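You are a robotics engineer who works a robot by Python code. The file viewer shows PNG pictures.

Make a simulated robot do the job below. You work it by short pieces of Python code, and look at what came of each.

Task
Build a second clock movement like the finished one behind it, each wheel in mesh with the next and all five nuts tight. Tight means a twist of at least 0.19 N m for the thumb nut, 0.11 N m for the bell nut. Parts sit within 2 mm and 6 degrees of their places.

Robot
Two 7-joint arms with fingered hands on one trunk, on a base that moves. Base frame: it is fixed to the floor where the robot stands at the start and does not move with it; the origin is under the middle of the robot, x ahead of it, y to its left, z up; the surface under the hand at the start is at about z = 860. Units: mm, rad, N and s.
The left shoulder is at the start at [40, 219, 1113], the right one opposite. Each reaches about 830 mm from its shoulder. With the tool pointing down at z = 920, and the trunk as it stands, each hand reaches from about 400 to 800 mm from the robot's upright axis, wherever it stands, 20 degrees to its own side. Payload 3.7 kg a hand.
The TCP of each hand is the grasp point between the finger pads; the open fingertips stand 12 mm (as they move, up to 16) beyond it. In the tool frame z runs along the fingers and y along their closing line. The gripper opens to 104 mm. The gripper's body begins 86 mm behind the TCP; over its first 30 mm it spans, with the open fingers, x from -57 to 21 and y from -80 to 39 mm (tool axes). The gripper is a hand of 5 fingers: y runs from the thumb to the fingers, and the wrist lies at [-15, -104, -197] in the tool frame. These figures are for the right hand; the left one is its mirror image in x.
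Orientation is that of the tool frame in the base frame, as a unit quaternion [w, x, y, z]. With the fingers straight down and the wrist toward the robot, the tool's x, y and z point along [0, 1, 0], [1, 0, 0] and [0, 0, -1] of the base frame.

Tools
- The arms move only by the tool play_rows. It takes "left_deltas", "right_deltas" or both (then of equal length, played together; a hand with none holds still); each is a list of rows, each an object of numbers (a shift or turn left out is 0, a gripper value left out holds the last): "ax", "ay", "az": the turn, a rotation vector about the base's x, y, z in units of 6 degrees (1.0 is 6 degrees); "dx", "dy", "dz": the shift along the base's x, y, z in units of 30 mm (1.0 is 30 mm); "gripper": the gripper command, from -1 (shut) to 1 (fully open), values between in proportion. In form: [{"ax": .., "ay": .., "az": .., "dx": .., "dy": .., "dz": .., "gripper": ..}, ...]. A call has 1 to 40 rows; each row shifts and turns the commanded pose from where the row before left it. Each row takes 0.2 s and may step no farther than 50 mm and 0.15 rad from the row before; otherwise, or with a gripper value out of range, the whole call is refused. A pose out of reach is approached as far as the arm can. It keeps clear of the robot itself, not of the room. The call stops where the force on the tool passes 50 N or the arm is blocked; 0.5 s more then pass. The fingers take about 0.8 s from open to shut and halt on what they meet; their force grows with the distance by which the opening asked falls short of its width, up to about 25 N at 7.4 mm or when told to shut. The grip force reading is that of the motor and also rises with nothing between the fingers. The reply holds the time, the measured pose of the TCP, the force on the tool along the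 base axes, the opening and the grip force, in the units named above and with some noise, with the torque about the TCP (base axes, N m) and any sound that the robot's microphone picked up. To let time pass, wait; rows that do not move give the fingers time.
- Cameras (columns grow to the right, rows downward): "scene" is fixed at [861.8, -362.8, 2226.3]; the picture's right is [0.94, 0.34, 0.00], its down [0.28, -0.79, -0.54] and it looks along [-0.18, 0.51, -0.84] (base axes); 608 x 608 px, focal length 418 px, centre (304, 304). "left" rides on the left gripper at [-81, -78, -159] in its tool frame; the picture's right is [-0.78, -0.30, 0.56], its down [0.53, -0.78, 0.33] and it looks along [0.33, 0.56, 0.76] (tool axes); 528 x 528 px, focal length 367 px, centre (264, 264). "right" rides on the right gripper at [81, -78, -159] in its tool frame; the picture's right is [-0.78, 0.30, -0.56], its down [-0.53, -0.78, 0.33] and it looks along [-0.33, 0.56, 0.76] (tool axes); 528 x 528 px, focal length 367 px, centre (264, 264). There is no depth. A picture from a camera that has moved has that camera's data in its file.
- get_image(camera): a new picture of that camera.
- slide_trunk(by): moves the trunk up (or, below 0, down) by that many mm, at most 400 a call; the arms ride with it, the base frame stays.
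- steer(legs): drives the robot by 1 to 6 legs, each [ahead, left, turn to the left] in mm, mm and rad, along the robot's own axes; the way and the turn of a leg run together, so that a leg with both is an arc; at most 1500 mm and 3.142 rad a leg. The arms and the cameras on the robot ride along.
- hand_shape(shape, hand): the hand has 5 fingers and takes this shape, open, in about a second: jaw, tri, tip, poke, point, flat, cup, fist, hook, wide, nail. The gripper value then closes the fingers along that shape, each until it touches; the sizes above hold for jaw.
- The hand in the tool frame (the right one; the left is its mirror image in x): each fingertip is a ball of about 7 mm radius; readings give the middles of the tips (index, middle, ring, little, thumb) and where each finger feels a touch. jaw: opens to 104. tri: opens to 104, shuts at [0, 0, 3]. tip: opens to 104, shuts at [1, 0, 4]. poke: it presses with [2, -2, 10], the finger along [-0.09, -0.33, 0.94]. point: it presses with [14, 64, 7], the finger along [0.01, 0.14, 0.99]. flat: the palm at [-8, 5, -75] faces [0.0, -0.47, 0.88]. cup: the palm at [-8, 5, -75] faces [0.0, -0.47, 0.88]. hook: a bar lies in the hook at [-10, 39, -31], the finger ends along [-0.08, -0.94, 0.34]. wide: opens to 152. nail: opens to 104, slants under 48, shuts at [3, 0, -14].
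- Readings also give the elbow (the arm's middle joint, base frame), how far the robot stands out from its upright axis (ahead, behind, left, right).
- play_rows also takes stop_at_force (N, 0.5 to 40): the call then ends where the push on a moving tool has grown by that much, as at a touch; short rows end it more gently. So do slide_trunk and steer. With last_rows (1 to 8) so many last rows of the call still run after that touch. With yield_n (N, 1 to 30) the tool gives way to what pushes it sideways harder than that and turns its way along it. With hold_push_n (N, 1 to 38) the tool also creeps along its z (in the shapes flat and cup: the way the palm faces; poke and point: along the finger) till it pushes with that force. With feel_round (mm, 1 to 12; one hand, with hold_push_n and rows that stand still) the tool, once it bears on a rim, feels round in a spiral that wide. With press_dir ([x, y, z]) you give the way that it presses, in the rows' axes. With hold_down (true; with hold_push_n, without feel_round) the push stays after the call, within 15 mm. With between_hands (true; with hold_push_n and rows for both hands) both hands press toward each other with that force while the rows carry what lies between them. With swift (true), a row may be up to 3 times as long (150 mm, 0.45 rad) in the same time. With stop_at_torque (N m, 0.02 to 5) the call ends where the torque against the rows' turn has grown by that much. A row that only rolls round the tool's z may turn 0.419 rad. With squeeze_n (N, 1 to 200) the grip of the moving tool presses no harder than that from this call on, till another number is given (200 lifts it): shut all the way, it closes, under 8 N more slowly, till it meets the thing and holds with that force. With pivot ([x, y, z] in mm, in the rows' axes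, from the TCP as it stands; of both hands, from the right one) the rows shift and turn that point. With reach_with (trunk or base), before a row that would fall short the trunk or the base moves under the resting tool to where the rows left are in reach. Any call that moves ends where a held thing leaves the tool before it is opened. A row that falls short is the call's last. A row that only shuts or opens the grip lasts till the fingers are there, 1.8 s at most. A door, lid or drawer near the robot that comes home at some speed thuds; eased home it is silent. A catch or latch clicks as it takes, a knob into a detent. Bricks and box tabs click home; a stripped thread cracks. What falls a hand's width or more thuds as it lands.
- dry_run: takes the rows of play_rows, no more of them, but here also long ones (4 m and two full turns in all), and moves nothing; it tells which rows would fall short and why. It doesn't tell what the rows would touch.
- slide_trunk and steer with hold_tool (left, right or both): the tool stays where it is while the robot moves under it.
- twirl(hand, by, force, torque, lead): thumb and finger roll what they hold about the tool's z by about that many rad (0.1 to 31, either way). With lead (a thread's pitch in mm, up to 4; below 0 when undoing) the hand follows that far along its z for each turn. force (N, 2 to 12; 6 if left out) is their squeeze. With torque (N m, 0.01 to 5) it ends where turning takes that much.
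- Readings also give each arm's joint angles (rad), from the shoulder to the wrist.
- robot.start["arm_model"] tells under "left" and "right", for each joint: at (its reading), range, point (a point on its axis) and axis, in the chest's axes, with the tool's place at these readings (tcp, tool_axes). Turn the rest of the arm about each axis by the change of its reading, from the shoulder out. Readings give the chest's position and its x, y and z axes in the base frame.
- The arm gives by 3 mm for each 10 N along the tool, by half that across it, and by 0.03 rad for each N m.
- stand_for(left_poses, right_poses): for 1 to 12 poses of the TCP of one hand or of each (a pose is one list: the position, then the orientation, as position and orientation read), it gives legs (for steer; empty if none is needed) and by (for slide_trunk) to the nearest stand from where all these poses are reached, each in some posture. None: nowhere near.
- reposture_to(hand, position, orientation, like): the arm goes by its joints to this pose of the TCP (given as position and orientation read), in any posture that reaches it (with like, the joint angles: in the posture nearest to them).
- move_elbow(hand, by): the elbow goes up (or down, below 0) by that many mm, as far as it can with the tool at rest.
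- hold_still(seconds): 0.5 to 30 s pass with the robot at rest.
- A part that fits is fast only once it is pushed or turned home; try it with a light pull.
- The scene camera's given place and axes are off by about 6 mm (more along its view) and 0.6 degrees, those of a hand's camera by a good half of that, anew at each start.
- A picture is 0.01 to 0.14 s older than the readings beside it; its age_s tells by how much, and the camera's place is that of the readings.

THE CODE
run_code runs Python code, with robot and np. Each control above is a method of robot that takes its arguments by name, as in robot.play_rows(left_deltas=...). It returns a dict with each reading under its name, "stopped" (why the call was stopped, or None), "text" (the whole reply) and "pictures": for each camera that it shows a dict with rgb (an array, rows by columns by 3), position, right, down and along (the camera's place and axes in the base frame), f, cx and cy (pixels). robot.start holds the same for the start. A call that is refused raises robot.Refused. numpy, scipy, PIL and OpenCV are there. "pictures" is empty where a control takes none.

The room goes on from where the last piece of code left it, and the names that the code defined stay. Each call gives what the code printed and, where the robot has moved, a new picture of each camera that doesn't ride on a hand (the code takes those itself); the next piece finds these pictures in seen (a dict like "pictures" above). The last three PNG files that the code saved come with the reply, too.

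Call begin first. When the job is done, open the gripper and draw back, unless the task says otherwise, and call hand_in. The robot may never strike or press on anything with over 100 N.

Request:
begin()

```text
The code runs in /workdir/runs/start0.
time: 0.0
left_position: [499.7, 270.6, 1136.5]
left_orientation: [-0.002, 0.707, 0.707, 0.002]
left_ft_force: [0.3, -0.3, 0.2]
left_ft_torque: [-0.01, 0.0, 0.0]
left_finger_gap: 103.7
left_finger_force: 0.2
left_shape: jaw
left_fingertips: [[-6.0, 58.7, 3.1], [11.1, 59.2, 4.4], [28.3, 59.4, 0.5], [42.3, 57.5, -19.1], [1.0, -59.0, 1.1]]
left_joint angles: [1.449, 0.798, -0.578, 1.794, 1.107, -2.005, 0.628]
left_elbow: [269.7, 435.7, 1100.5]
right_position: [582.8, -178.0, 1152.6]
right_orientation: [0.0, 0.707, 0.707, 0.0]
right_ft_force: [-0.7, -0.4, 0.2]
right_ft_torque: [0.0, -0.05, -0.02]
right_finger_gap: 103.6
right_finger_force: 0.0
right_shape: jaw
right_fingertips: [[5.3, 58.3, 2.8], [-11.0, 59.1, 4.8], [-28.2, 59.7, 0.5], [-43.2, 56.9, -18.7], [0.1, -58.8, 2.3]]
right_joint angles: [1.751, 0.52, -1.018, 1.426, -2.035, 1.789, -2.409]
right_elbow: [315.7, -360.9, 1175.1]
trunk travel left (down, up): [-350.0, 121.0]
robot x, y, heading: [-3.2, 0.2, 0.004]
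stands out: [659.0, 368.0, 509.0, 451.0]
chest position: [12.3, -9.8, 1114.2]
chest axes: [[0.9999, 0.0001, -0.0115], [0.0, 1.0, 0.0085], [0.0115, -0.0085, 0.9999]]
at 0 s; pictures: scene
```

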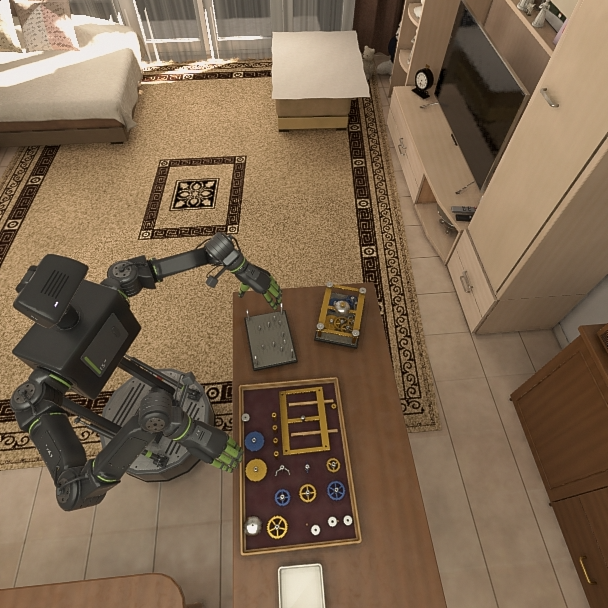

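```python
from PIL import Image
import numpy as np, cv2
print(robot.start.keys())
print(robot.start['arm_model'])
def save(img,name,scale=1):
    im=Image.fromarray(np.asarray(img).astype(np.uint8))
    if scale!=1: im=im.resize((int(im.width*scale),int(im.height*scale)),Image.LANCZOS)
    im.save(name)
s=robot.start['pictures']['scene']
print({k:v for k,v in s.items() if k!='rgb'})
save(s['rgb'][270:608,200:420],'scene_c.png',4)
l=robot.get_image(camera='left'); r=robot.get_image(camera='right')
print(l.keys()); print(l['text'])
save(l['pictures']['left']['rgb'],'l.png',2)
save(r['pictures']['right']['rgb'],'r.png',2)
```

```text
dict_keys(['stopped', 'text', 'time', 'left_position', 'left_orientation', 'left_ft_force', 'left_ft_torque', 'left_finger_gap', 'left_finger_force', 'left_shape', 'left_fingertips', 'left_joint angles', 'left_elbow', 'right_position', 'right_orientation', 'right_ft_force', 'right_ft_torque', 'right_finger_gap', 'right_finger_force', 'right_shape', 'right_fingertips', 'right_joint angles', 'right_elbow', 'trunk travel left (down, up)', 'robot x, y, heading', 'stands out', 'chest position', 'chest axes', 'pictures', 'arm_model'])
{'left': {'at': [1.44845, 0.79692, -0.57735, 1.79385, 1.10602, -2.00591, 0.62814], 'range': [[-1.15192, 2.96706], [-0.40143, 2.56563], [-2.56563, 2.56563], [0.03491, 2.51327], [-2.86234, 2.86234], [-2.00713, 2.00713], [-3.00197, 3.00197]], 'point': [[27.3, 160.0, -3.9], [27.3, 228.5, -4.5], [93.4, 296.5, -12.4], [257.3, 447.7, -15.1], [302.5, 410.9, 61.0], [365.2, 306.7, 218.6], [399.3, 306.2, 175.4]], 'axis': [[-0.0001, -1.0, 0.0085], [0.1107, 0.0084, 0.9938], [-0.6947, -0.7145, 0.0834], [0.5352, -0.5908, -0.6038], [-0.3151, 0.5235, -0.7916], [-0.4608, -0.8136, -0.3547], [-0.6196, 0.0087, 0.7849]], 'slides': [False, False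, False, False, False, False, False], 'tcp': [474.1, 289.5, 23.9], 'tool_axes': [[-0.0006, 0.9999, -0.0116], [0.9997, 0.0008, 0.0224], [0.0224, -0.0116, -0.9997]]}, 'right': {'at': [1.75074, 0.52046, -1.01805, 1.42524, -2.03558, 1.78844, -2.40803], 'range': [[-1.15192, 2.96706], [-0.40143, 2.56563], [-2.56563, 2.56563], [0.03491, 2.51327], [-2.86234, 2.86234], [-2.00713, 2.00713], [-3.00197, 3.00197]], 'point': [[27.3, -141.2, -1.3], [27.3, -209.7, -0.7], [108.3, -256.9, 15.4], [303.7, -352.2, 64.8], [360.5, -302.0, 123.4], [447.3, -169.9, 244.4], [481.4, -170.6, 201.3]], 'axis': [[-0.0001, -1.0, 0.0085], [0.1903, -0.0083, -0.9817], [0.8517, -0.496, 0.1693], [-0.4184, -0.4488, 0.7896], [0.4359, 0.6635, 0.6081], [-0.5248, 0.7363, -0.4272], [0.6198, -0.0135, -0.7847]], 'slides': [False, False, False, False, False, False, False], 'tcp': [556.2, -158.2, 49.4], 'tool_axes': [[0.0008, 0.9999, -0.0166], [0.9997, -0.0004, 0.0227], [0.0227, -0.0166, -0.9996]]}}
{'position': array([ 861.8, -362.8, 2226.3]), 'right': array([0.9408, 0.3389, 0.    ]), 'down': array([ 0.2847, -0.7904, -0.5425]), 'along': array([-0.1838,  0.5104, -0.8401]), 'f': 417.7, 'cx': 304.0, 'cy': 304.0, 'age_s': 0.09}
dict_keys(['stopped', 'text', 'taken', 'pictures'])
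taken
at 0 s; pictures: scene_c.png, l.png, r.png
```

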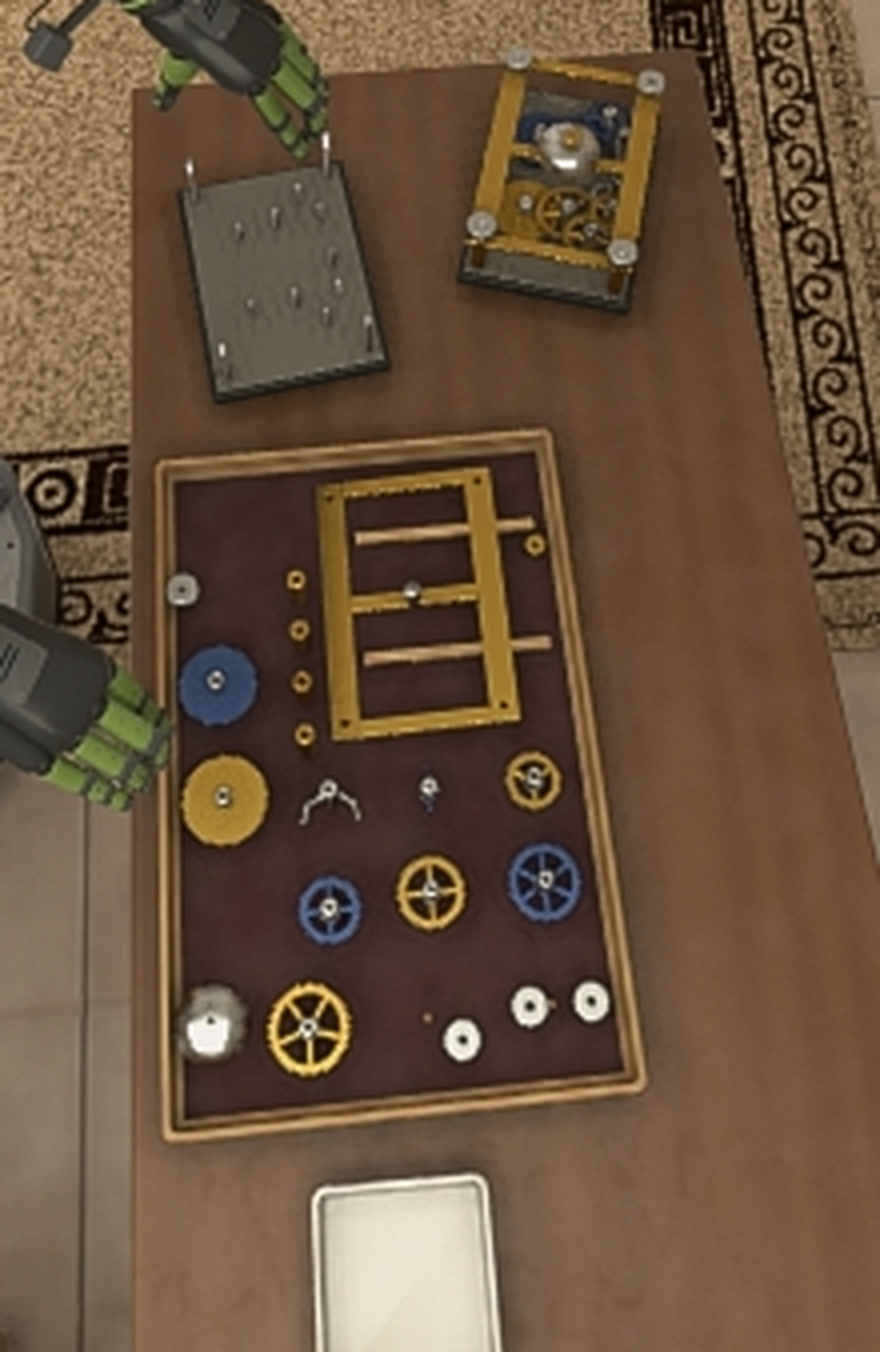

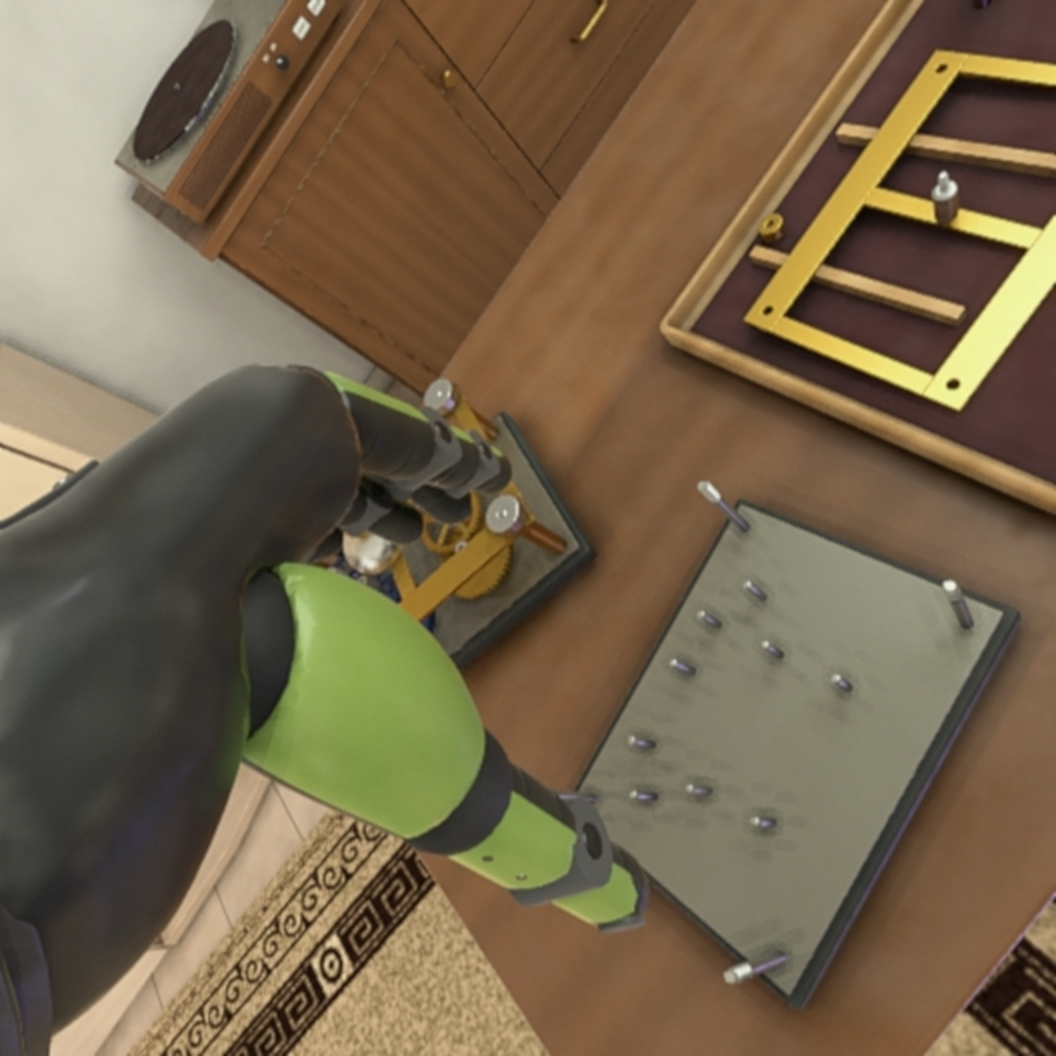

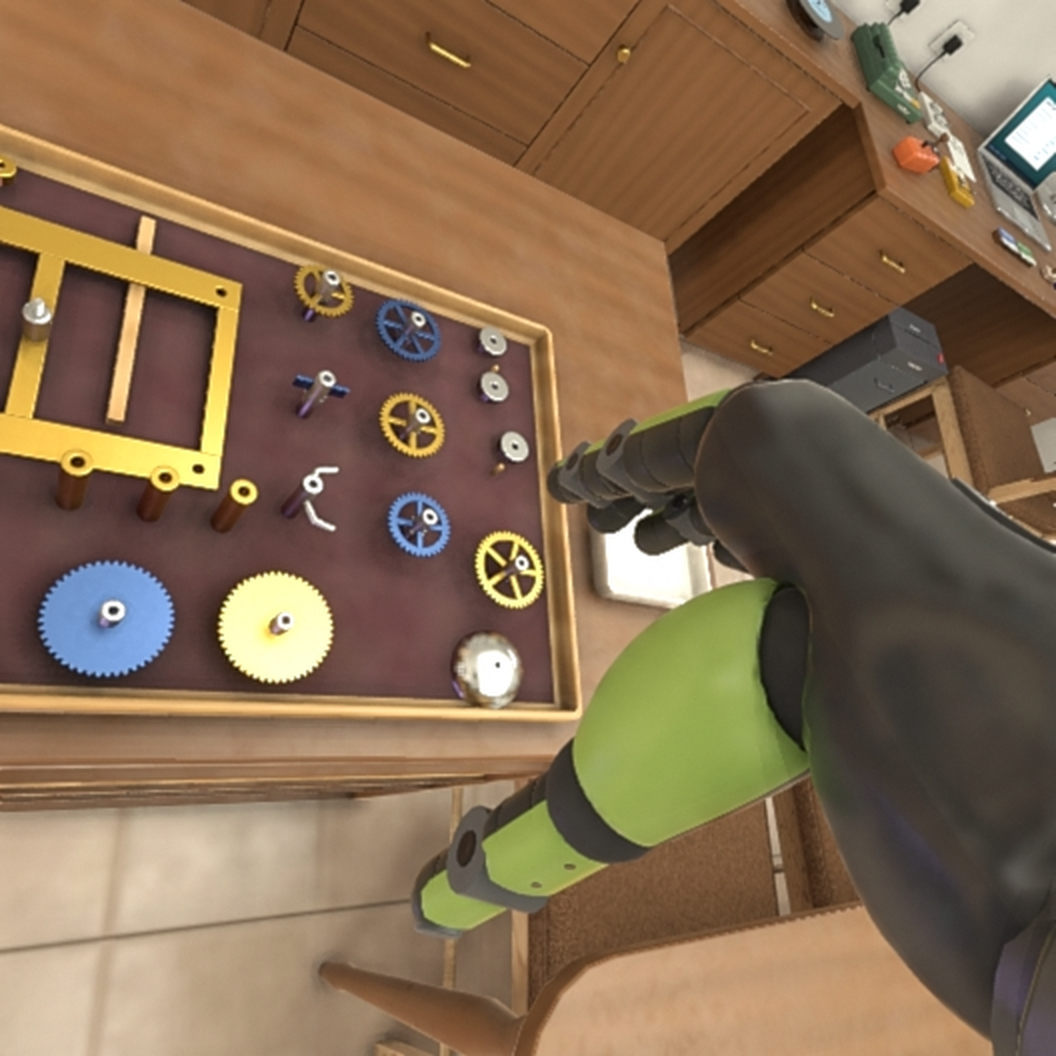

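```python
lib = r'''
import numpy as np, cv2, pickle, time
from PIL import Image, ImageDraw
from scipy.spatial.transform import Rotation as Rot
np.set_printoptions(precision=2,suppress=True,linewidth=160)
def save(img,name,scale=1):
    im=Image.fromarray(np.asarray(img).astype(np.uint8))
    if scale!=1: im=im.resize((int(im.width*scale),int(im.height*scale)),Image.BICUBIC)
    im.save(name)
def q2R(q): return Rot.from_quat([q[1],q[2],q[3],q[0]]).as_matrix()
def R2q(R):
    q=Rot.from_matrix(R).as_quat(); return [float(q[3]),float(q[0]),float(q[1]),float(q[2])]
def ray(c,u,v):
    d=np.array(c['along'])+np.array(c['right'])*(u-c['cx'])/c['f']+np.array(c['down'])*(v-c['cy'])/c['f']
    return d/np.linalg.norm(d)
def bp(c,u,v,z):
    d=ray(c,u,v); p=np.array(c['position']); return p+d*(z-p[2])/d[2]
def proj(c,P):
    d=np.asarray(P,float)-np.array(c['position'])
    w=d@np.array(c['along'])
    return np.stack([c['cx']+c['f']*(d@np.array(c['right']))/w, c['cy']+c['f']*(d@np.array(c['down']))/w],-1)
def tri(obs):
    A=np.zeros((3,3));b=np.zeros(3)
    for c,u,v in obs:
        d=ray(c,u,v);M=np.eye(3)-np.outer(d,d);A+=M;b+=M@np.array(c['position'])
    P=np.linalg.solve(A,b)
    return P,[np.round(proj(c,P)-[u,v],1).tolist() for c,u,v in obs]
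R0=np.array([[0,1,0],[1,0,0],[0,0,-1.]]).T
def Rz(deg): return Rot.from_euler('z',deg,degrees=True).as_matrix()
def Rx(deg): return Rot.from_euler('x',deg,degrees=True).as_matrix()
def Ry(deg): return Rot.from_euler('y',deg,degrees=True).as_matrix()
def down(yaw): return Rz(yaw)@R0
'''
open('/workdir/lib.py','w').write(lib); exec(lib)
L=l['pictures']['left'];Rr=r['pictures']['right']
print({k:v for k,v in L.items() if k!='rgb'})
print({k:v for k,v in Rr.items() if k!='rgb'})
S=robot.start['pictures']['scene']
def sc(x,y): return (200+x/4,270+y/4)
print(tri([(L,941/2,68/2),(Rr,222/2,292/2),(S,*sc(504,705))]))
print(tri([(L,944/2,175/2),(Rr,36/2,303/2)]))
for n,(x,y) in dict(b1=(182,192),b2=(340,162),b3=(387,362),b4=(215,397),m1=(462,270),m2=(630,303),t1=(160,465),t2=(548,432),t3=(642,1085),t4=(168,1135),tabl=(135,92),tabr=(695,55),tab3=(135,1300)).items():
    print(n,bp(S,*sc(x,y),870))
for n,(x,y) in dict(b1=(797,1000),b3=(742,503),b4=(1015,610)).items():
    print(n,bp(L,x/2,y/2,870))
```

```text
{'position': array([ 422.1,  189.5, 1296. ]), 'right': array([-0.29, -0.77, -0.56]), 'down': array([-0.78,  0.54, -0.33]), 'along': array([ 0.56,  0.34, -0.76]), 'f': 367.4, 'cx': 264.0, 'cy': 264.0, 'age_s': 0.085}
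{'position': array([ 504.8,  -96.6, 1311.5]), 'right': array([ 0.3 , -0.78,  0.56]), 'down': array([-0.78, -0.53, -0.33]), 'along': array([ 0.56, -0.33, -0.76]), 'f': 367.4, 'cx': 264.0, 'cy': 264.0, 'age_s': 0.101}
(array([820.9 , -18.91, 896.43]), [[10.3, -4.2], [-3.3, 0.4], [3.1, -1.5]])
(array([738.85,  40.05, 911.1 ]), [[1.8, 1.3], [0.6, -2.3]])
b1 [378.21 326.89 870.  ]
b2 [506.7  408.72 870.  ]
b3 [621.83 227.55 870.  ]
b4 [491.5  144.85 870.  ]
m1 [654.48 337.66 870.  ]
m2 [808.96 357.27 870.  ]
t1 [472.37  70.96 870.  ]
t2 [776.27 212.55 870.  ]
t3 [ 986.02 -236.06  870.  ]
t4 [ 683.34 -377.36  870.  ]
tabl [287.75 416.05 870.  ]
tabr [794.3  646.03 870.  ]
tab3 [ 701.81 -471.09  870.  ]
b1 [403.79 334.46 870.  ]
b3 [654.54 234.26 870.  ]
b4 [522.22 148.1  870.  ]
at 0 s; pictures: none, as the robot has not moved
```

```python
lib2 = r'''
st={}
def upd(r):
    for k,v in r.items():
        if k not in('pictures',): st[k]=v
    return r
def pos(h): return np.array(st[h+'_position'],float)
def rot(h): return q2R(st[h+'_orientation'])
def yaw_of(R):
    y=R[:,1]; return np.degrees(np.arctan2(y[1],y[0]))
def mkrows(p0,Ra,p1,Rb,step=40,ang=0.13,grip=None,n=None):
    d=np.asarray(p1,float)-p0; rv=Rot.from_matrix(Rb@Ra.T).as_rotvec()
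    if n is None: n=int(max(1,np.ceil(np.linalg.norm(d)/step),np.ceil(np.linalg.norm(rv)/ang)))
    return [row(d/n,rv/n,grip) for i in range(n)]
def row(d=(0,0,0),rv=(0,0,0),grip=None):
    a=np.degrees(np.asarray(rv,float))/6; d=np.asarray(d,float)/30
    r=dict(dx=float(d[0]),dy=float(d[1]),dz=float(d[2]),ax=float(a[0]),ay=float(a[1]),az=float(a[2]))
    if grip is not None: r['gripper']=float(grip)
    return r
def play(h,rows,**kw):
    for i in range(0,len(rows),40):
        r=upd(robot.play_rows(**{h+'_deltas':rows[i:i+40]},**kw))
        if r['stopped']: print('STOPPED:',r['stopped']); break
    return r
def dry(h,p,R=None,**kw):
    R=rot(h) if R is None else R
    rows=mkrows(pos(h),rot(h),p,R,**kw)
    return robot.dry_run(**{h+'_deltas':rows[:40]})
def goto(h,p,R=None,step=40,ang=0.13,grip=None,**kw):
    R=rot(h) if R is None else R
    r=play(h,mkrows(pos(h),rot(h),p,R,step,ang,grip),**kw)
    e=pos(h)-p; ea=np.degrees(np.linalg.norm(Rot.from_matrix(rot(h)@R.T).as_rotvec()))
    if np.linalg.norm(e)>3 or ea>1.5: print('goto off',e,ea)
    return r
def show(h):
    print(h,'pos',pos(h),'yaw %.1f'%yaw_of(rot(h)),'zaxis',np.round(rot(h)[:,2],3).tolist(),'F',st[h+'_ft_force'],'T',st[h+'_ft_torque'],'gap',st[h+'_finger_gap'],'gf',st[h+'_finger_force'])
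shots=[]
def snap(h,name=None,scale=2):
    c=dict(robot.get_image(camera=h)['pictures'][h])
    c['hand']=h
    if h!='scene':
        c['tp']=pos(h);c['tR']=rot(h);c['tips']=st.get(h+'_fingertips')
    c['id']=len(shots);shots.append(c)
    if name: save(c['rgb'],name,scale)
    return c
def crop(c,u,v,w,name=None,out=1000,hh=None):
    hh=w if hh is None else hh
    s=out/(2*w)
    M=np.array([[s,0,s*(w-u)],[0,s,s*(hh-v)]])
    im=cv2.warpAffine(np.asarray(c['rgb']).astype(np.uint8),M,(out,int(2*hh*s)),flags=cv2.INTER_CUBIC)
    if name: save(im,name)
    return im
'''
open('/workdir/lib2.py','w').write(lib2); exec(lib2)
upd(robot.start)
r=upd(robot.hold_still(seconds=0.5)); print(r['text'])
print(dry('left',[640,400,1080],down(0))['text'])
print(repr(L['right']),L['right'].tolist())
```

```text
time: 0.5
left_position: [498.7, 271.1, 1136.2]
left_orientation: [-0.003, 0.707, 0.708, 0.002]
left_ft_force: [-0.5, -0.7, -0.1]
left_mean force: [0.13, -0.41, 0.27]
left_ft_torque: [-0.02, -0.02, 0.04]
left_finger_gap: 103.7
left_finger_force: 0.1
left_shape: jaw
left_fingertips: [[-6.0, 58.7, 3.1], [11.1, 59.2, 4.4], [28.3, 59.4, 0.5], [42.3, 57.5, -19.1], [1.0, -59.0, 1.1]]
left_joint angles: [1.45, 0.796, -0.578, 1.796, 1.107, -2.011, 0.63]
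left_elbow: [267.9, 440.3, 1102.6]
right_position: [582.6, -178.4, 1152.4]
right_orientation: [0.0, 0.707, 0.707, 0.0]
right_ft_force: [0.6, -0.2, 0.5]
right_mean force: [0.42, -0.19, -0.12]
right_ft_torque: [-0.03, -0.03, -0.02]
right_finger_gap: 103.6
right_finger_force: 0.0
right_shape: jaw
right_fingertips: [[5.3, 58.3, 2.8], [-11.0, 59.1, 4.8], [-28.2, 59.7, 0.5], [-43.2, 56.9, -18.7], [0.1, -58.8, 2.3]]
right_joint angles: [1.751, 0.522, -1.018, 1.426, -2.035, 1.789, -2.409]
right_elbow: [320.9, -364.1, 1174.5]
trunk travel left (down, up): [-350.0, 121.0]
robot x, y, heading: [-3.2, 0.2, 0.004]
stands out: [659.0, 368.0, 509.0, 452.0]
chest position: [12.3, -9.8, 1114.2]
chest axes: [[0.9999, 0.0001, -0.0115], [0.0, 1.0, 0.0085], [0.0115, -0.0085, 0.9999]]
every row is in reach
left fingertips at the last pose, as now bent (base frame): [[698.0, 394.0, 1076.0], [699.0, 411.0, 1075.0], [700.0, 428.0, 1079.0], [697.0, 443.0, 1098.0], [581.0, 400.0, 1077.0]]
array([-0.29, -0.77, -0.56]) [-0.2946, -0.7731, -0.5617]
at 1 s; pictures: scene
```

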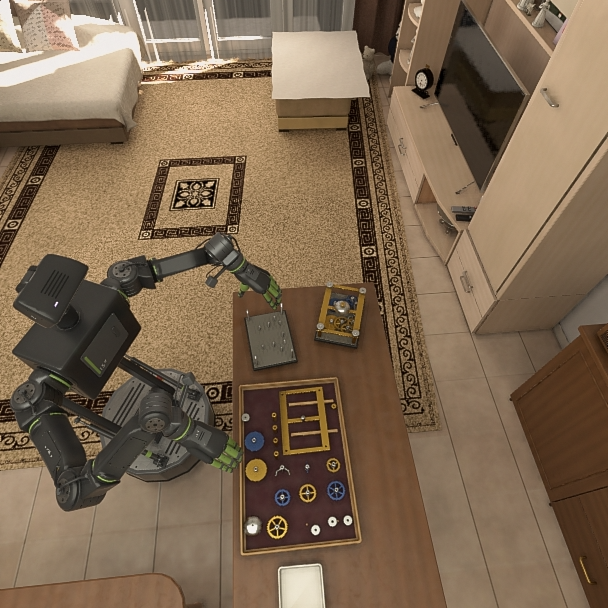

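```python
r=upd(robot.hand_shape(shape='fist',hand='left')); print(st['left_fingertips'])
print(dry('left',[690,480,1070],down(0))['text'])
goto('left',[690,480,1070],down(0)); show('left')
c=snap('left','a.png')
print(st['left_joint angles'],st['left_elbow'],st['chest position'],st['chest axes'])
```

```text
[[-5.5, -5.8, -55.8], [8.9, -6.8, -55.0], [24.7, -10.6, -57.3], [37.6, -10.6, -61.0], [-21.4, 21.0, -18.8]]
left hand would fall short: row 8 (row 8: the arm is stretched; short by 21.0 mm and 0.0 rad; no clear posture reaches the last pose from here; it does with the base 100.0 mm ahead and 0.0 to the left; it does with the tool turned by [0.367, -0.367, 0.0] rad about the base axes; with reach_with the robot looks for a place from which the rows are in reach)
left fingertips at the last pose, as now bent (base frame): [[683.0, 474.0, 1125.0], [682.0, 489.0, 1124.0], [678.0, 505.0, 1126.0], [679.0, 518.0, 1130.0], [710.0, 459.0, 1088.0]]
goto off [-12.5 -16.5  11.1] 1.0250655204766663
left pos [ 677.5  463.5 1081.1] yaw -1.0 zaxis [-0.006, 0.0, -1.0] F [0.2, -1.0, 1.3] T [0.12, 0.08, 0.01] gap 0.0 gf 0.0
[1.883, 0.461, -0.81, -0.003, 0.984, -1.274, -0.501] [311.1, 349.1, 1215.1] [12.6, -9.6, 1115.0] [[0.9999, 0.0003, -0.0118], [-0.0002, 1.0, 0.009], [0.0118, -0.009, 0.9999]]
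at 4 s; pictures: scene, a.png
```

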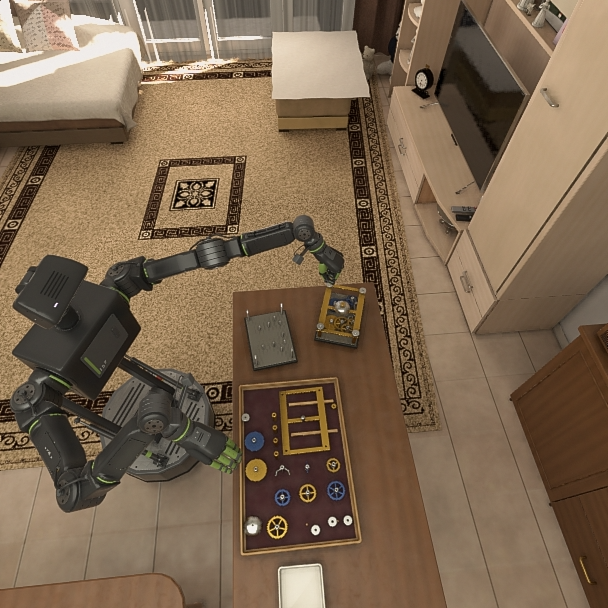

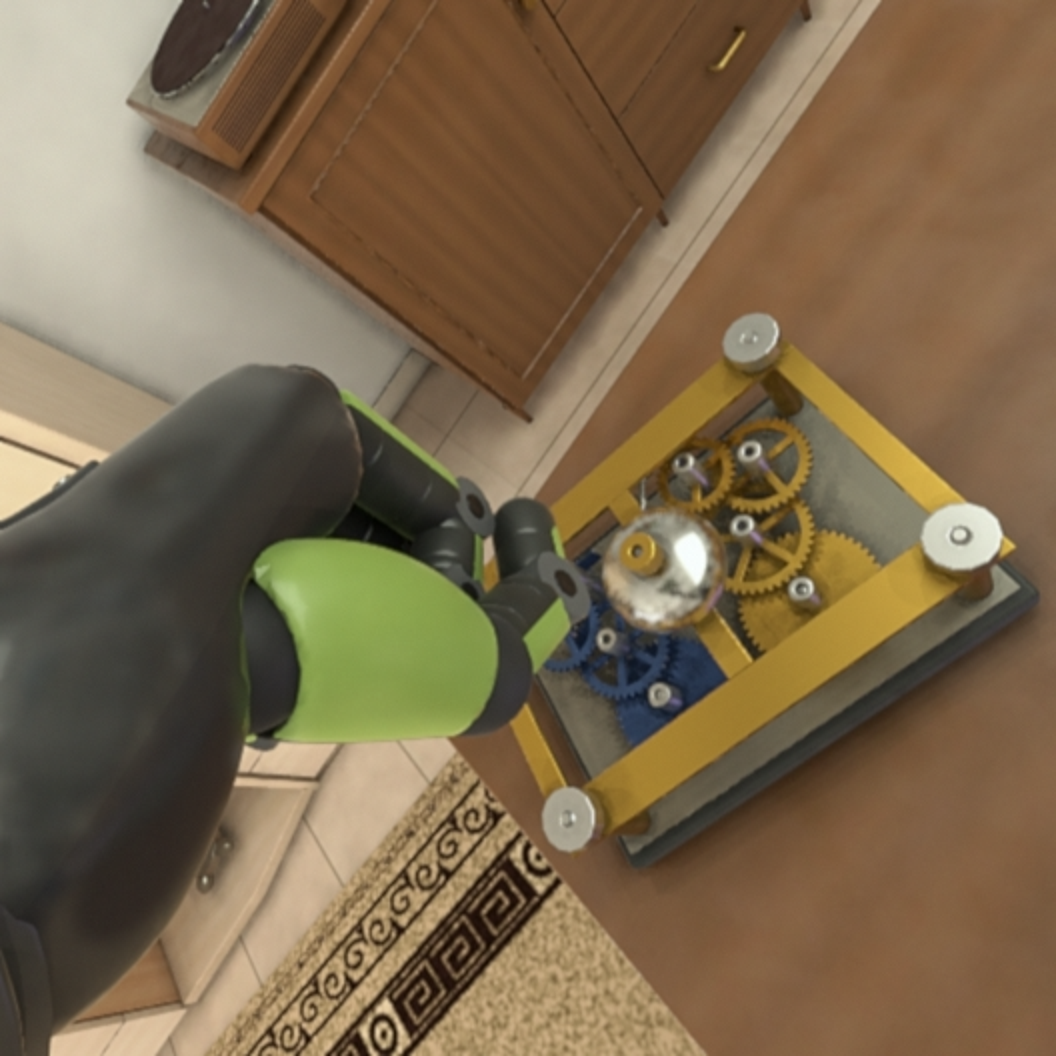

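```python
goto('left',[560,350,1100],down(0)); show('left')
S=seen['scene']
for p in [(213,425),(160,481),(105,425),(190,380)]:
    print(p,[bp(S,*p,z).round(0) for z in (100,200,300)])
save(crop(S,180,430,110),'s.png')
c=snap('right'); save(crop(c,130,430,130),'b.png')
```

```text
goto off [-1.3  4.1 -7.2] 1.1345328197158693
left pos [ 558.7  354.1 1092.8] yaw 1.0 zaxis [0.008, 0.006, -1.0] F [0.5, -0.6, -0.4] T [0.0, -0.02, 0.01] gap 0.0 gf 0.1
(213, 425) [array([209.,  80., 100.]), array([239.,  59., 200.]), array([270.,  38., 300.])]
(160, 481) [array([  92., -246.,  100.]), array([ 128., -252.,  200.]), array([ 164., -257.,  300.])]
(105, 425) [array([-310., -107.,  100.]), array([-255., -119.,  200.]), array([-200., -131.,  300.])]
(190, 380) [array([-19., 258., 100.]), array([ 23., 229., 200.]), array([ 64., 200., 300.])]
at 7 s; pictures: scene, s.png, b.png
```

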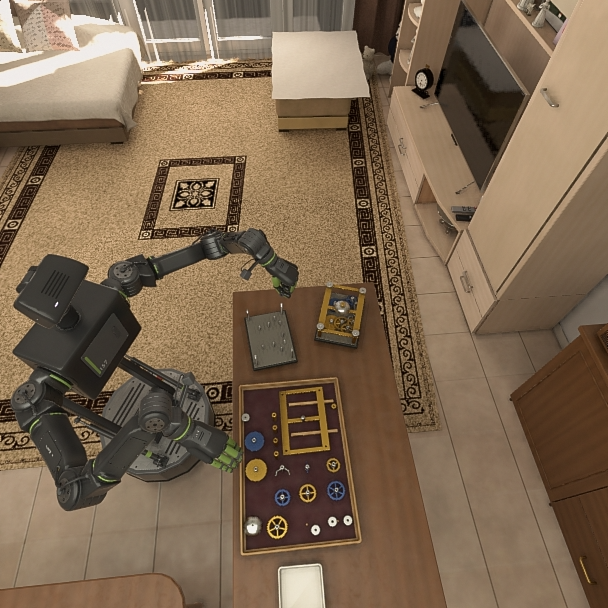

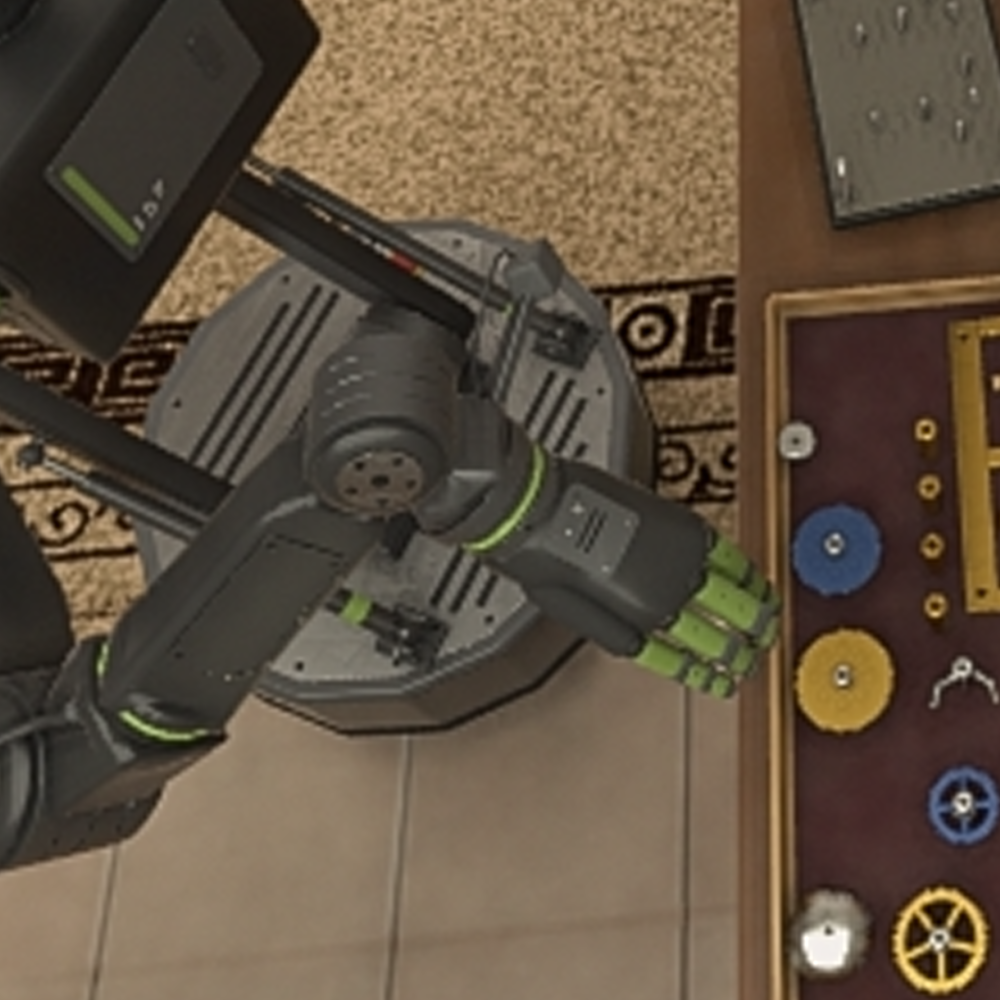

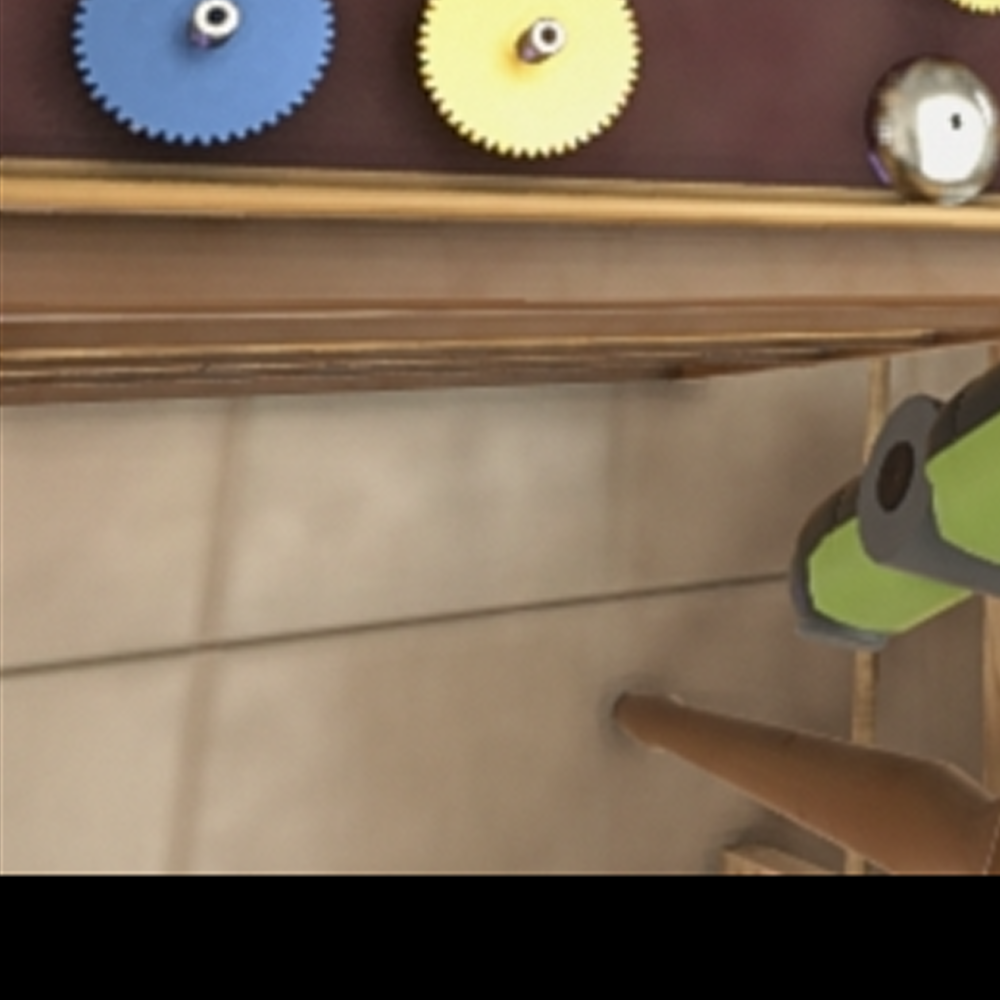

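```python
r=upd(robot.steer(legs=[[0,0,0.432],[60,0,0]])); print(r['text'])
```

```text
time: 10.0
left_position: [400.9, 586.1, 1093.2]
left_orientation: [0.0, 0.526, 0.851, 0.004]
left_ft_force: [-0.4, -0.4, -0.3]
left_ft_torque: [0.02, -0.02, 0.02]
left_finger_gap: 0.0
left_finger_force: 0.1
left_shape: fist
left_fingertips: [[-4.9, -6.1, -57.6], [9.1, -6.6, -57.9], [25.2, -10.4, -62.8], [37.3, -8.8, -67.5], [-19.8, 17.8, -18.9]]
left_joint angles: [1.393, 0.904, -0.681, 1.508, 1.077, -1.702, 0.363]
left_elbow: [73.9, 547.2, 1089.0]
right_position: [653.2, 116.8, 1153.0]
right_orientation: [0.0, 0.533, 0.846, 0.0]
right_ft_force: [0.2, 0.7, -0.6]
right_ft_torque: [0.0, 0.03, 0.0]
right_finger_gap: 103.6
right_finger_force: 0.1
right_shape: jaw
right_fingertips: [[5.3, 58.3, 2.8], [-11.0, 59.1, 4.8], [-28.2, 59.7, 0.5], [-43.2, 56.9, -18.7], [0.1, -58.8, 2.3]]
right_joint angles: [1.742, 0.499, -1.019, 1.372, -2.051, 1.772, -2.438]
right_elbow: [493.8, -156.8, 1171.0]
trunk travel left (down, up): [-349.0, 123.0]
robot x, y, heading: [51.6, 26.1, 0.453]
stands out: [657.0, 375.0, 527.0, 446.0]
chest position: [56.6, 17.7, 1112.1]
chest axes: [[0.9012, 0.4335, -0.0005], [-0.4335, 0.9011, 0.0086], [0.0042, -0.0075, 1.0]]
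at 10 s; pictures: scene
```

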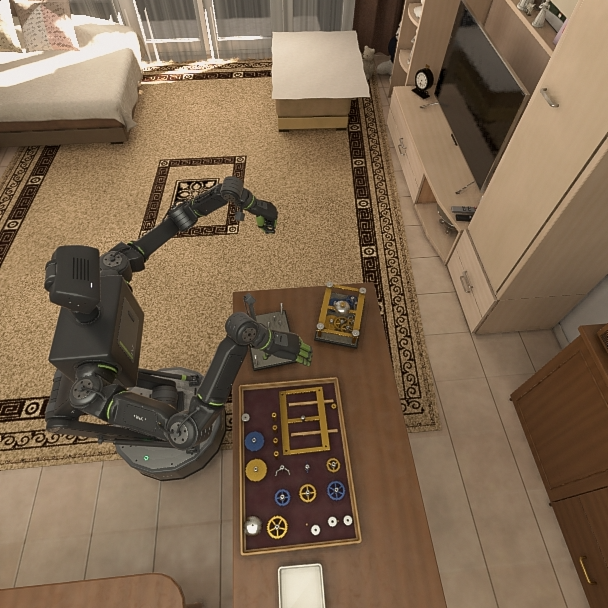

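```python
lib3 = r'''
CAMP={'left':np.array([-81,-78,-159.]),'right':np.array([81,-78,-159.])}
def _orth(M):
    U,_,V=np.linalg.svd(M); return U@V
CAMR={'left':_orth(np.array([[-0.78,-0.30,0.56],[0.53,-0.78,0.33],[0.33,0.56,0.76]]).T),
      'right':_orth(np.array([[-0.78,0.30,-0.56],[-0.53,-0.78,0.33],[-0.33,0.56,0.76]]).T)}
def lookpos(h,P,R,d,u=None,v=264):
    if u is None: u=380 if h=='left' else 148
    dc=np.array([(u-264)/367.4,(v-264)/367.4,1]);dc/=np.linalg.norm(dc)
    return np.asarray(P,float)-R@(CAMR[h]@dc*d+CAMP[h])
def drytxt(h,p,R=None):
    return dry(h,p,R)['text'].split('\n')[0]
def ok(h,p,R=None): return drytxt(h,p,R).startswith('every row')
def tiltR(yaw,pitch=0,roll=0):
    # pitch>0: fingers swing forward; roll>0: fingers swing to the left
    return Rz(yaw)@Rx(roll)@Ry(-pitch)@R0
'''
open('/workdir/lib3.py','w').write(lib3); exec(lib3)
M=np.array([720,440,900.])
for yaw,pi,ro,d,u,v in [(25,0,0,270,390,330),(0,0,0,270,390,330),(-30,0,0,270,390,330),(25,0,-15,270,390,330),(0,-10,-15,270,390,330),(10,30,0,260,380,280),(-40,25,0,260,380,280)]:
    R=tiltR(yaw,pi,ro);p=lookpos('left',M,R,d,u,v);print(yaw,pi,ro,p,drytxt('left',p,R))
```

```text
25 0 0 [701.98 475.79 995.85] left hand would fall short: row 8, 9 (row 8: the arm is stretched; short by 12.0 mm and 0.0 rad; no clear posture reaches the last pose from here; it does with the base 100.0 mm ahead and 0.0 to the left; it does with the tool turned by [0.227, -0.471, 0.0] rad about the base axes; with reach_with the robot looks for a place from which the rows are in reach)
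0 0 0 [718.8  480.05 995.85] left hand would fall short: row 7, 8, 9 (row 7: the arm is stretched; short by 7.0 mm and 0.0 rad; no clear posture reaches the last pose from here; it does with the base 200.0 mm ahead and 0.0 to the left; with reach_with the robot looks for a place from which the rows are in reach)
-30 0 0 [738.98 475.29 995.85] left hand would fall short: row 7, 8, 9, 10 (row 7: the arm is stretched; short by 25.0 mm and 0.07 rad; no clear posture reaches the last pose from here; it does with the base 200.0 mm ahead and 0.0 to the left; with reach_with the robot looks for a place from which the rows are in reach)
25 0 -15 [692.07 497.04 982.22] left hand would fall short: row 8, 9 (row 8: the arm is stretched; short by 7.0 mm and 0.0 rad; no clear posture reaches the last pose from here; it does with the base 100.0 mm ahead and 0.0 to the left; it does with the tool turned by [0.209, -0.454, 0.14] rad about the base axes; with reach_with the robot looks for a place from which the rows are in reach)
0 -10 -15 [735.46 503.17 981.02] left hand would fall short: row 6, 7, 8, 9, 10 (row 6: the arm is stretched; short by 12.0 mm and 0.017 rad; no clear posture reaches the last pose from here; it does with the base 200.0 mm ahead and 0.0 to the left; with reach_with the robot looks for a place from which the rows are in reach)
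10 30 0 [648.94 481.79 952.42] every row is in reach
-40 25 0 [710.02 518.21 957.69] left hand would fall short: row 8, 9, 10 (row 8: the arm is stretched; short by 35.0 mm and 0.122 rad; no clear posture reaches the last pose from here; it does with the base 200.0 mm ahead and 0.0 to the left; with reach_with the robot looks for a place from which the rows are in reach)
at 10 s; pictures: scene
```

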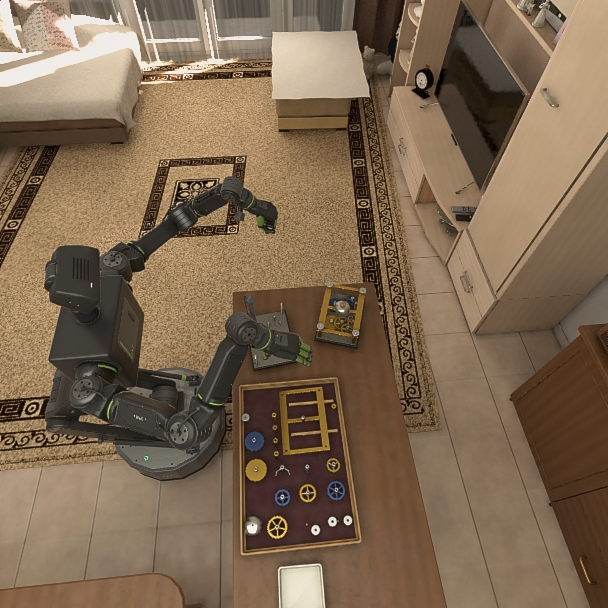

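```python
print(tri([(shots[0],637/2,551/2),(robot.start['pictures']['scene'],*sc(570,140))]))
print(tri([(shots[0],961/2,536/2),(robot.start['pictures']['scene'],*sc(482,223)),(L,503/2,513/2)]))
goto('left',[670,480,1080],down(25))
goto('left',[680,480,1030],down(25)); show('left')
c=snap('left','a.png'); print(c['id'])
R=tiltR(10,25,0)
goto('left',[640,500,1010],R); show('left')
c=snap('left','b.png'); print(c['id'])
```

```text
(array([ 726.21,  435.72, 1002.09]), [[16.9, 1.0], [2.4, -2.6]])
(array([679.98, 345.84, 969.48]), [[19.6, 5.4], [3.4, -1.6], [1.4, 0.3]])
goto off [-26.4   8.3  -0.9] 0.6201185935468407
goto off [-32.4   7.3  45.4] 0.5874914246498918
left pos [ 647.6  487.3 1075.4] yaw 25.6 zaxis [-0.001, -0.002, -1.0] F [-0.2, 0.4, -0.8] T [-0.01, 0.05, 0.0] gap 0.0 gf 0.2
2
left pos [ 639.5  502.  1010.5] yaw 9.7 zaxis [0.425, 0.081, -0.902] F [0.2, -0.9, 0.0] T [0.01, 0.0, 0.01] gap 0.0 gf 0.0
3
at 14 s; pictures: scene, a.png, b.png
```

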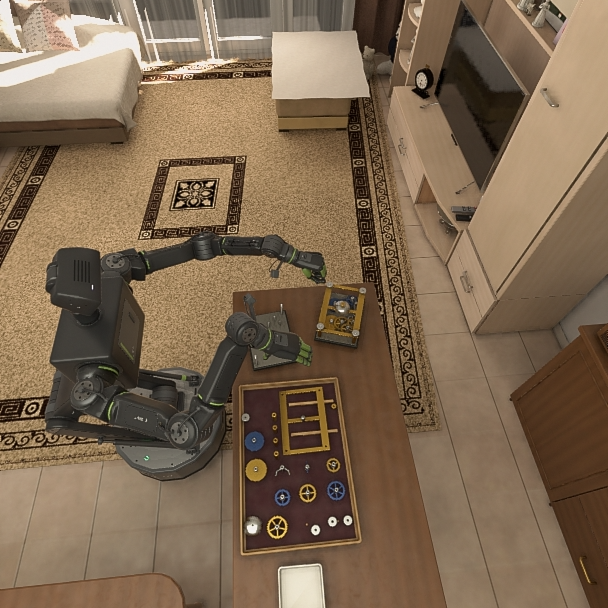

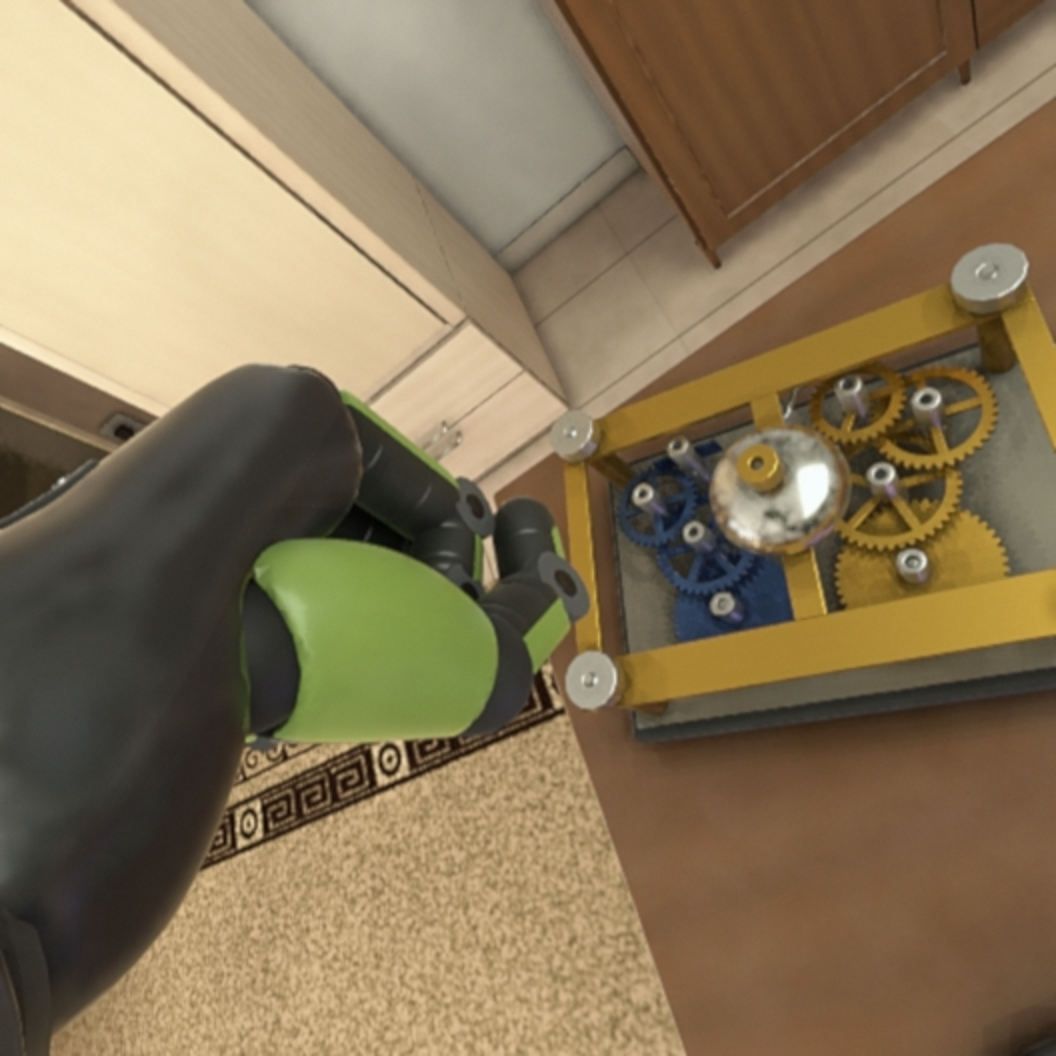

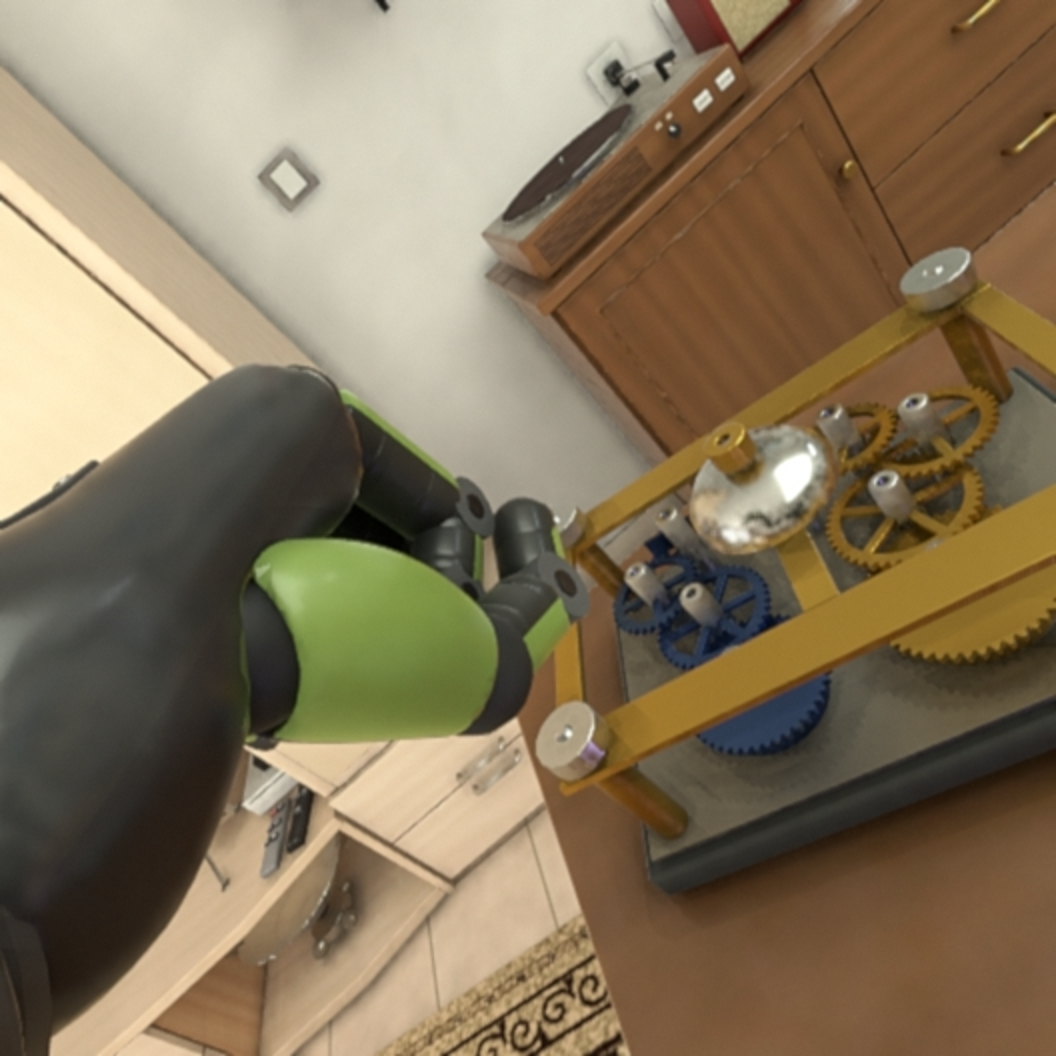

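```python
print(tri([(shots[0],637/2,551/2),(shots[2],758/2,463/2),(shots[3],726/2,437/2)]))
print(tri([(shots[0],569/2,818/2),(shots[2],591/2,680/2),(shots[3],566/2,735/2)]))
print(tri([(shots[0],751/2,339/2),(shots[2],989/2,271/2),(shots[3],937/2,271/2)]))
print(drytxt('right',[620,-50,1100],down(25)))
goto('right',[620,-50,1100],down(25))
goto('left',[620,480,1080],tiltR(25,15,0))
M=np.array([770,440,910.])
for yaw,pi,ro,d,u,v in [(60,20,0,290,370,300),(60,10,0,290,370,330),(75,20,0,290,370,300),(45,15,0,290,380,330),(60,25,-20,290,380,330),(45,25,-25,290,380,330),(25,25,-30,290,380,380)]:
    R=tiltR(yaw,pi,ro);p=lookpos('left',M,R,d,u,v);print(yaw,pi,ro,p,drytxt('left',p,R)[:130])
```

```text
(array([742.58, 453.86, 980.74]), [[0.7, 5.1], [2.0, -4.9], [-0.7, -0.4]])
(array([668.96, 541.5 , 950.15]), [[0.4, 6.0], [0.8, -4.2], [1.1, -1.4]])
(array([818.02, 368.78, 953.94]), [[0.0, 4.8], [4.2, -5.4], [-1.5, 0.1]])
every row is in reach
goto off [ 3.6 -2.5 -1.2] 0.2988031458113512
60 20 0 [705.78 401.28 998.75] every row is in reach
60 10 0 [ 732.67  424.82 1016.71] left hand would fall short: row 4, 5 (row 4: joint 4 at its end (1 is at the shoulder); short by 19.0 mm and 0.087 rad; no clear p
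75 20 0 [717.99 385.98 998.75] left hand would fall short: row 6, 7 (row 6: the arm is stretched; short by 19.0 mm and 0.105 rad; no clear posture reaches the la
45 15 0 [ 720.72  434.43 1016.35] left hand would fall short: row 4 (row 4: the arm is stretched; short by 8.0 mm and 0.017 rad; no clear posture reaches the last p
60 25 -20 [687.49 422.21 991.52] every row is in reach
45 25 -25 [680.84 449.02 985.76] every row is in reach
25 25 -30 [ 713.03  489.24 1002.83] every row is in reach
at 18 s; pictures: scene
```

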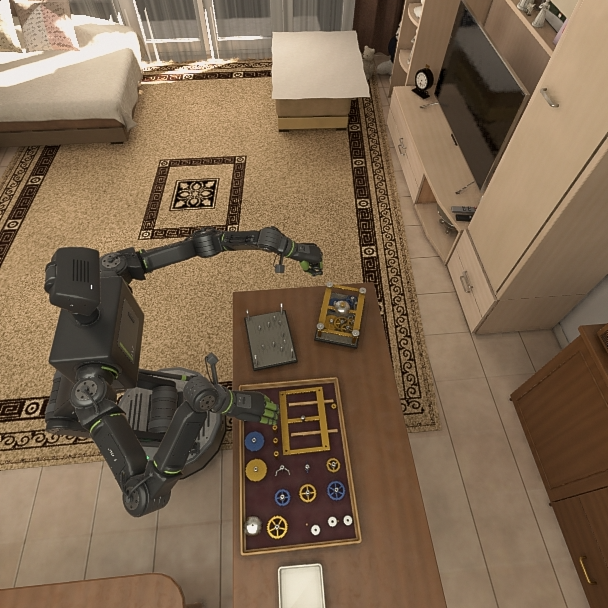

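```python
R=tiltR(60,20,0)
print(drytxt('left',[695,390,1060],R))
goto('left',[690,385,1060],R); goto('left',[700,390,1015],R); show('left')
c=snap('left','a.png'); print(c['id'])
R=tiltR(45,25,-25)
print(drytxt('left',[720,440,1025],R))
goto('left',[690,410,1040],R);goto('left',[715,440,1025],R); show('left')
c=snap('left','b.png'); print(c['id'])
```

```text
every row is in reach
left pos [ 700.8  391.9 1015.3] yaw 59.9 zaxis [0.175, 0.294, -0.94] F [-0.2, 0.4, -0.3] T [0.0, 0.01, 0.01] gap 0.0 gf 0.1
4
every row is in reach
goto off [ 1.   2.3 -2.1] 0.3966823780999211
left pos [ 716.   442.3 1022.9] yaw 56.1 zaxis [0.564, 0.03, -0.825] F [0.9, 0.2, -0.6] T [-0.01, 0.04, -0.01] gap 0.0 gf 0.1
5
at 23 s; pictures: scene, a.png, b.png
```

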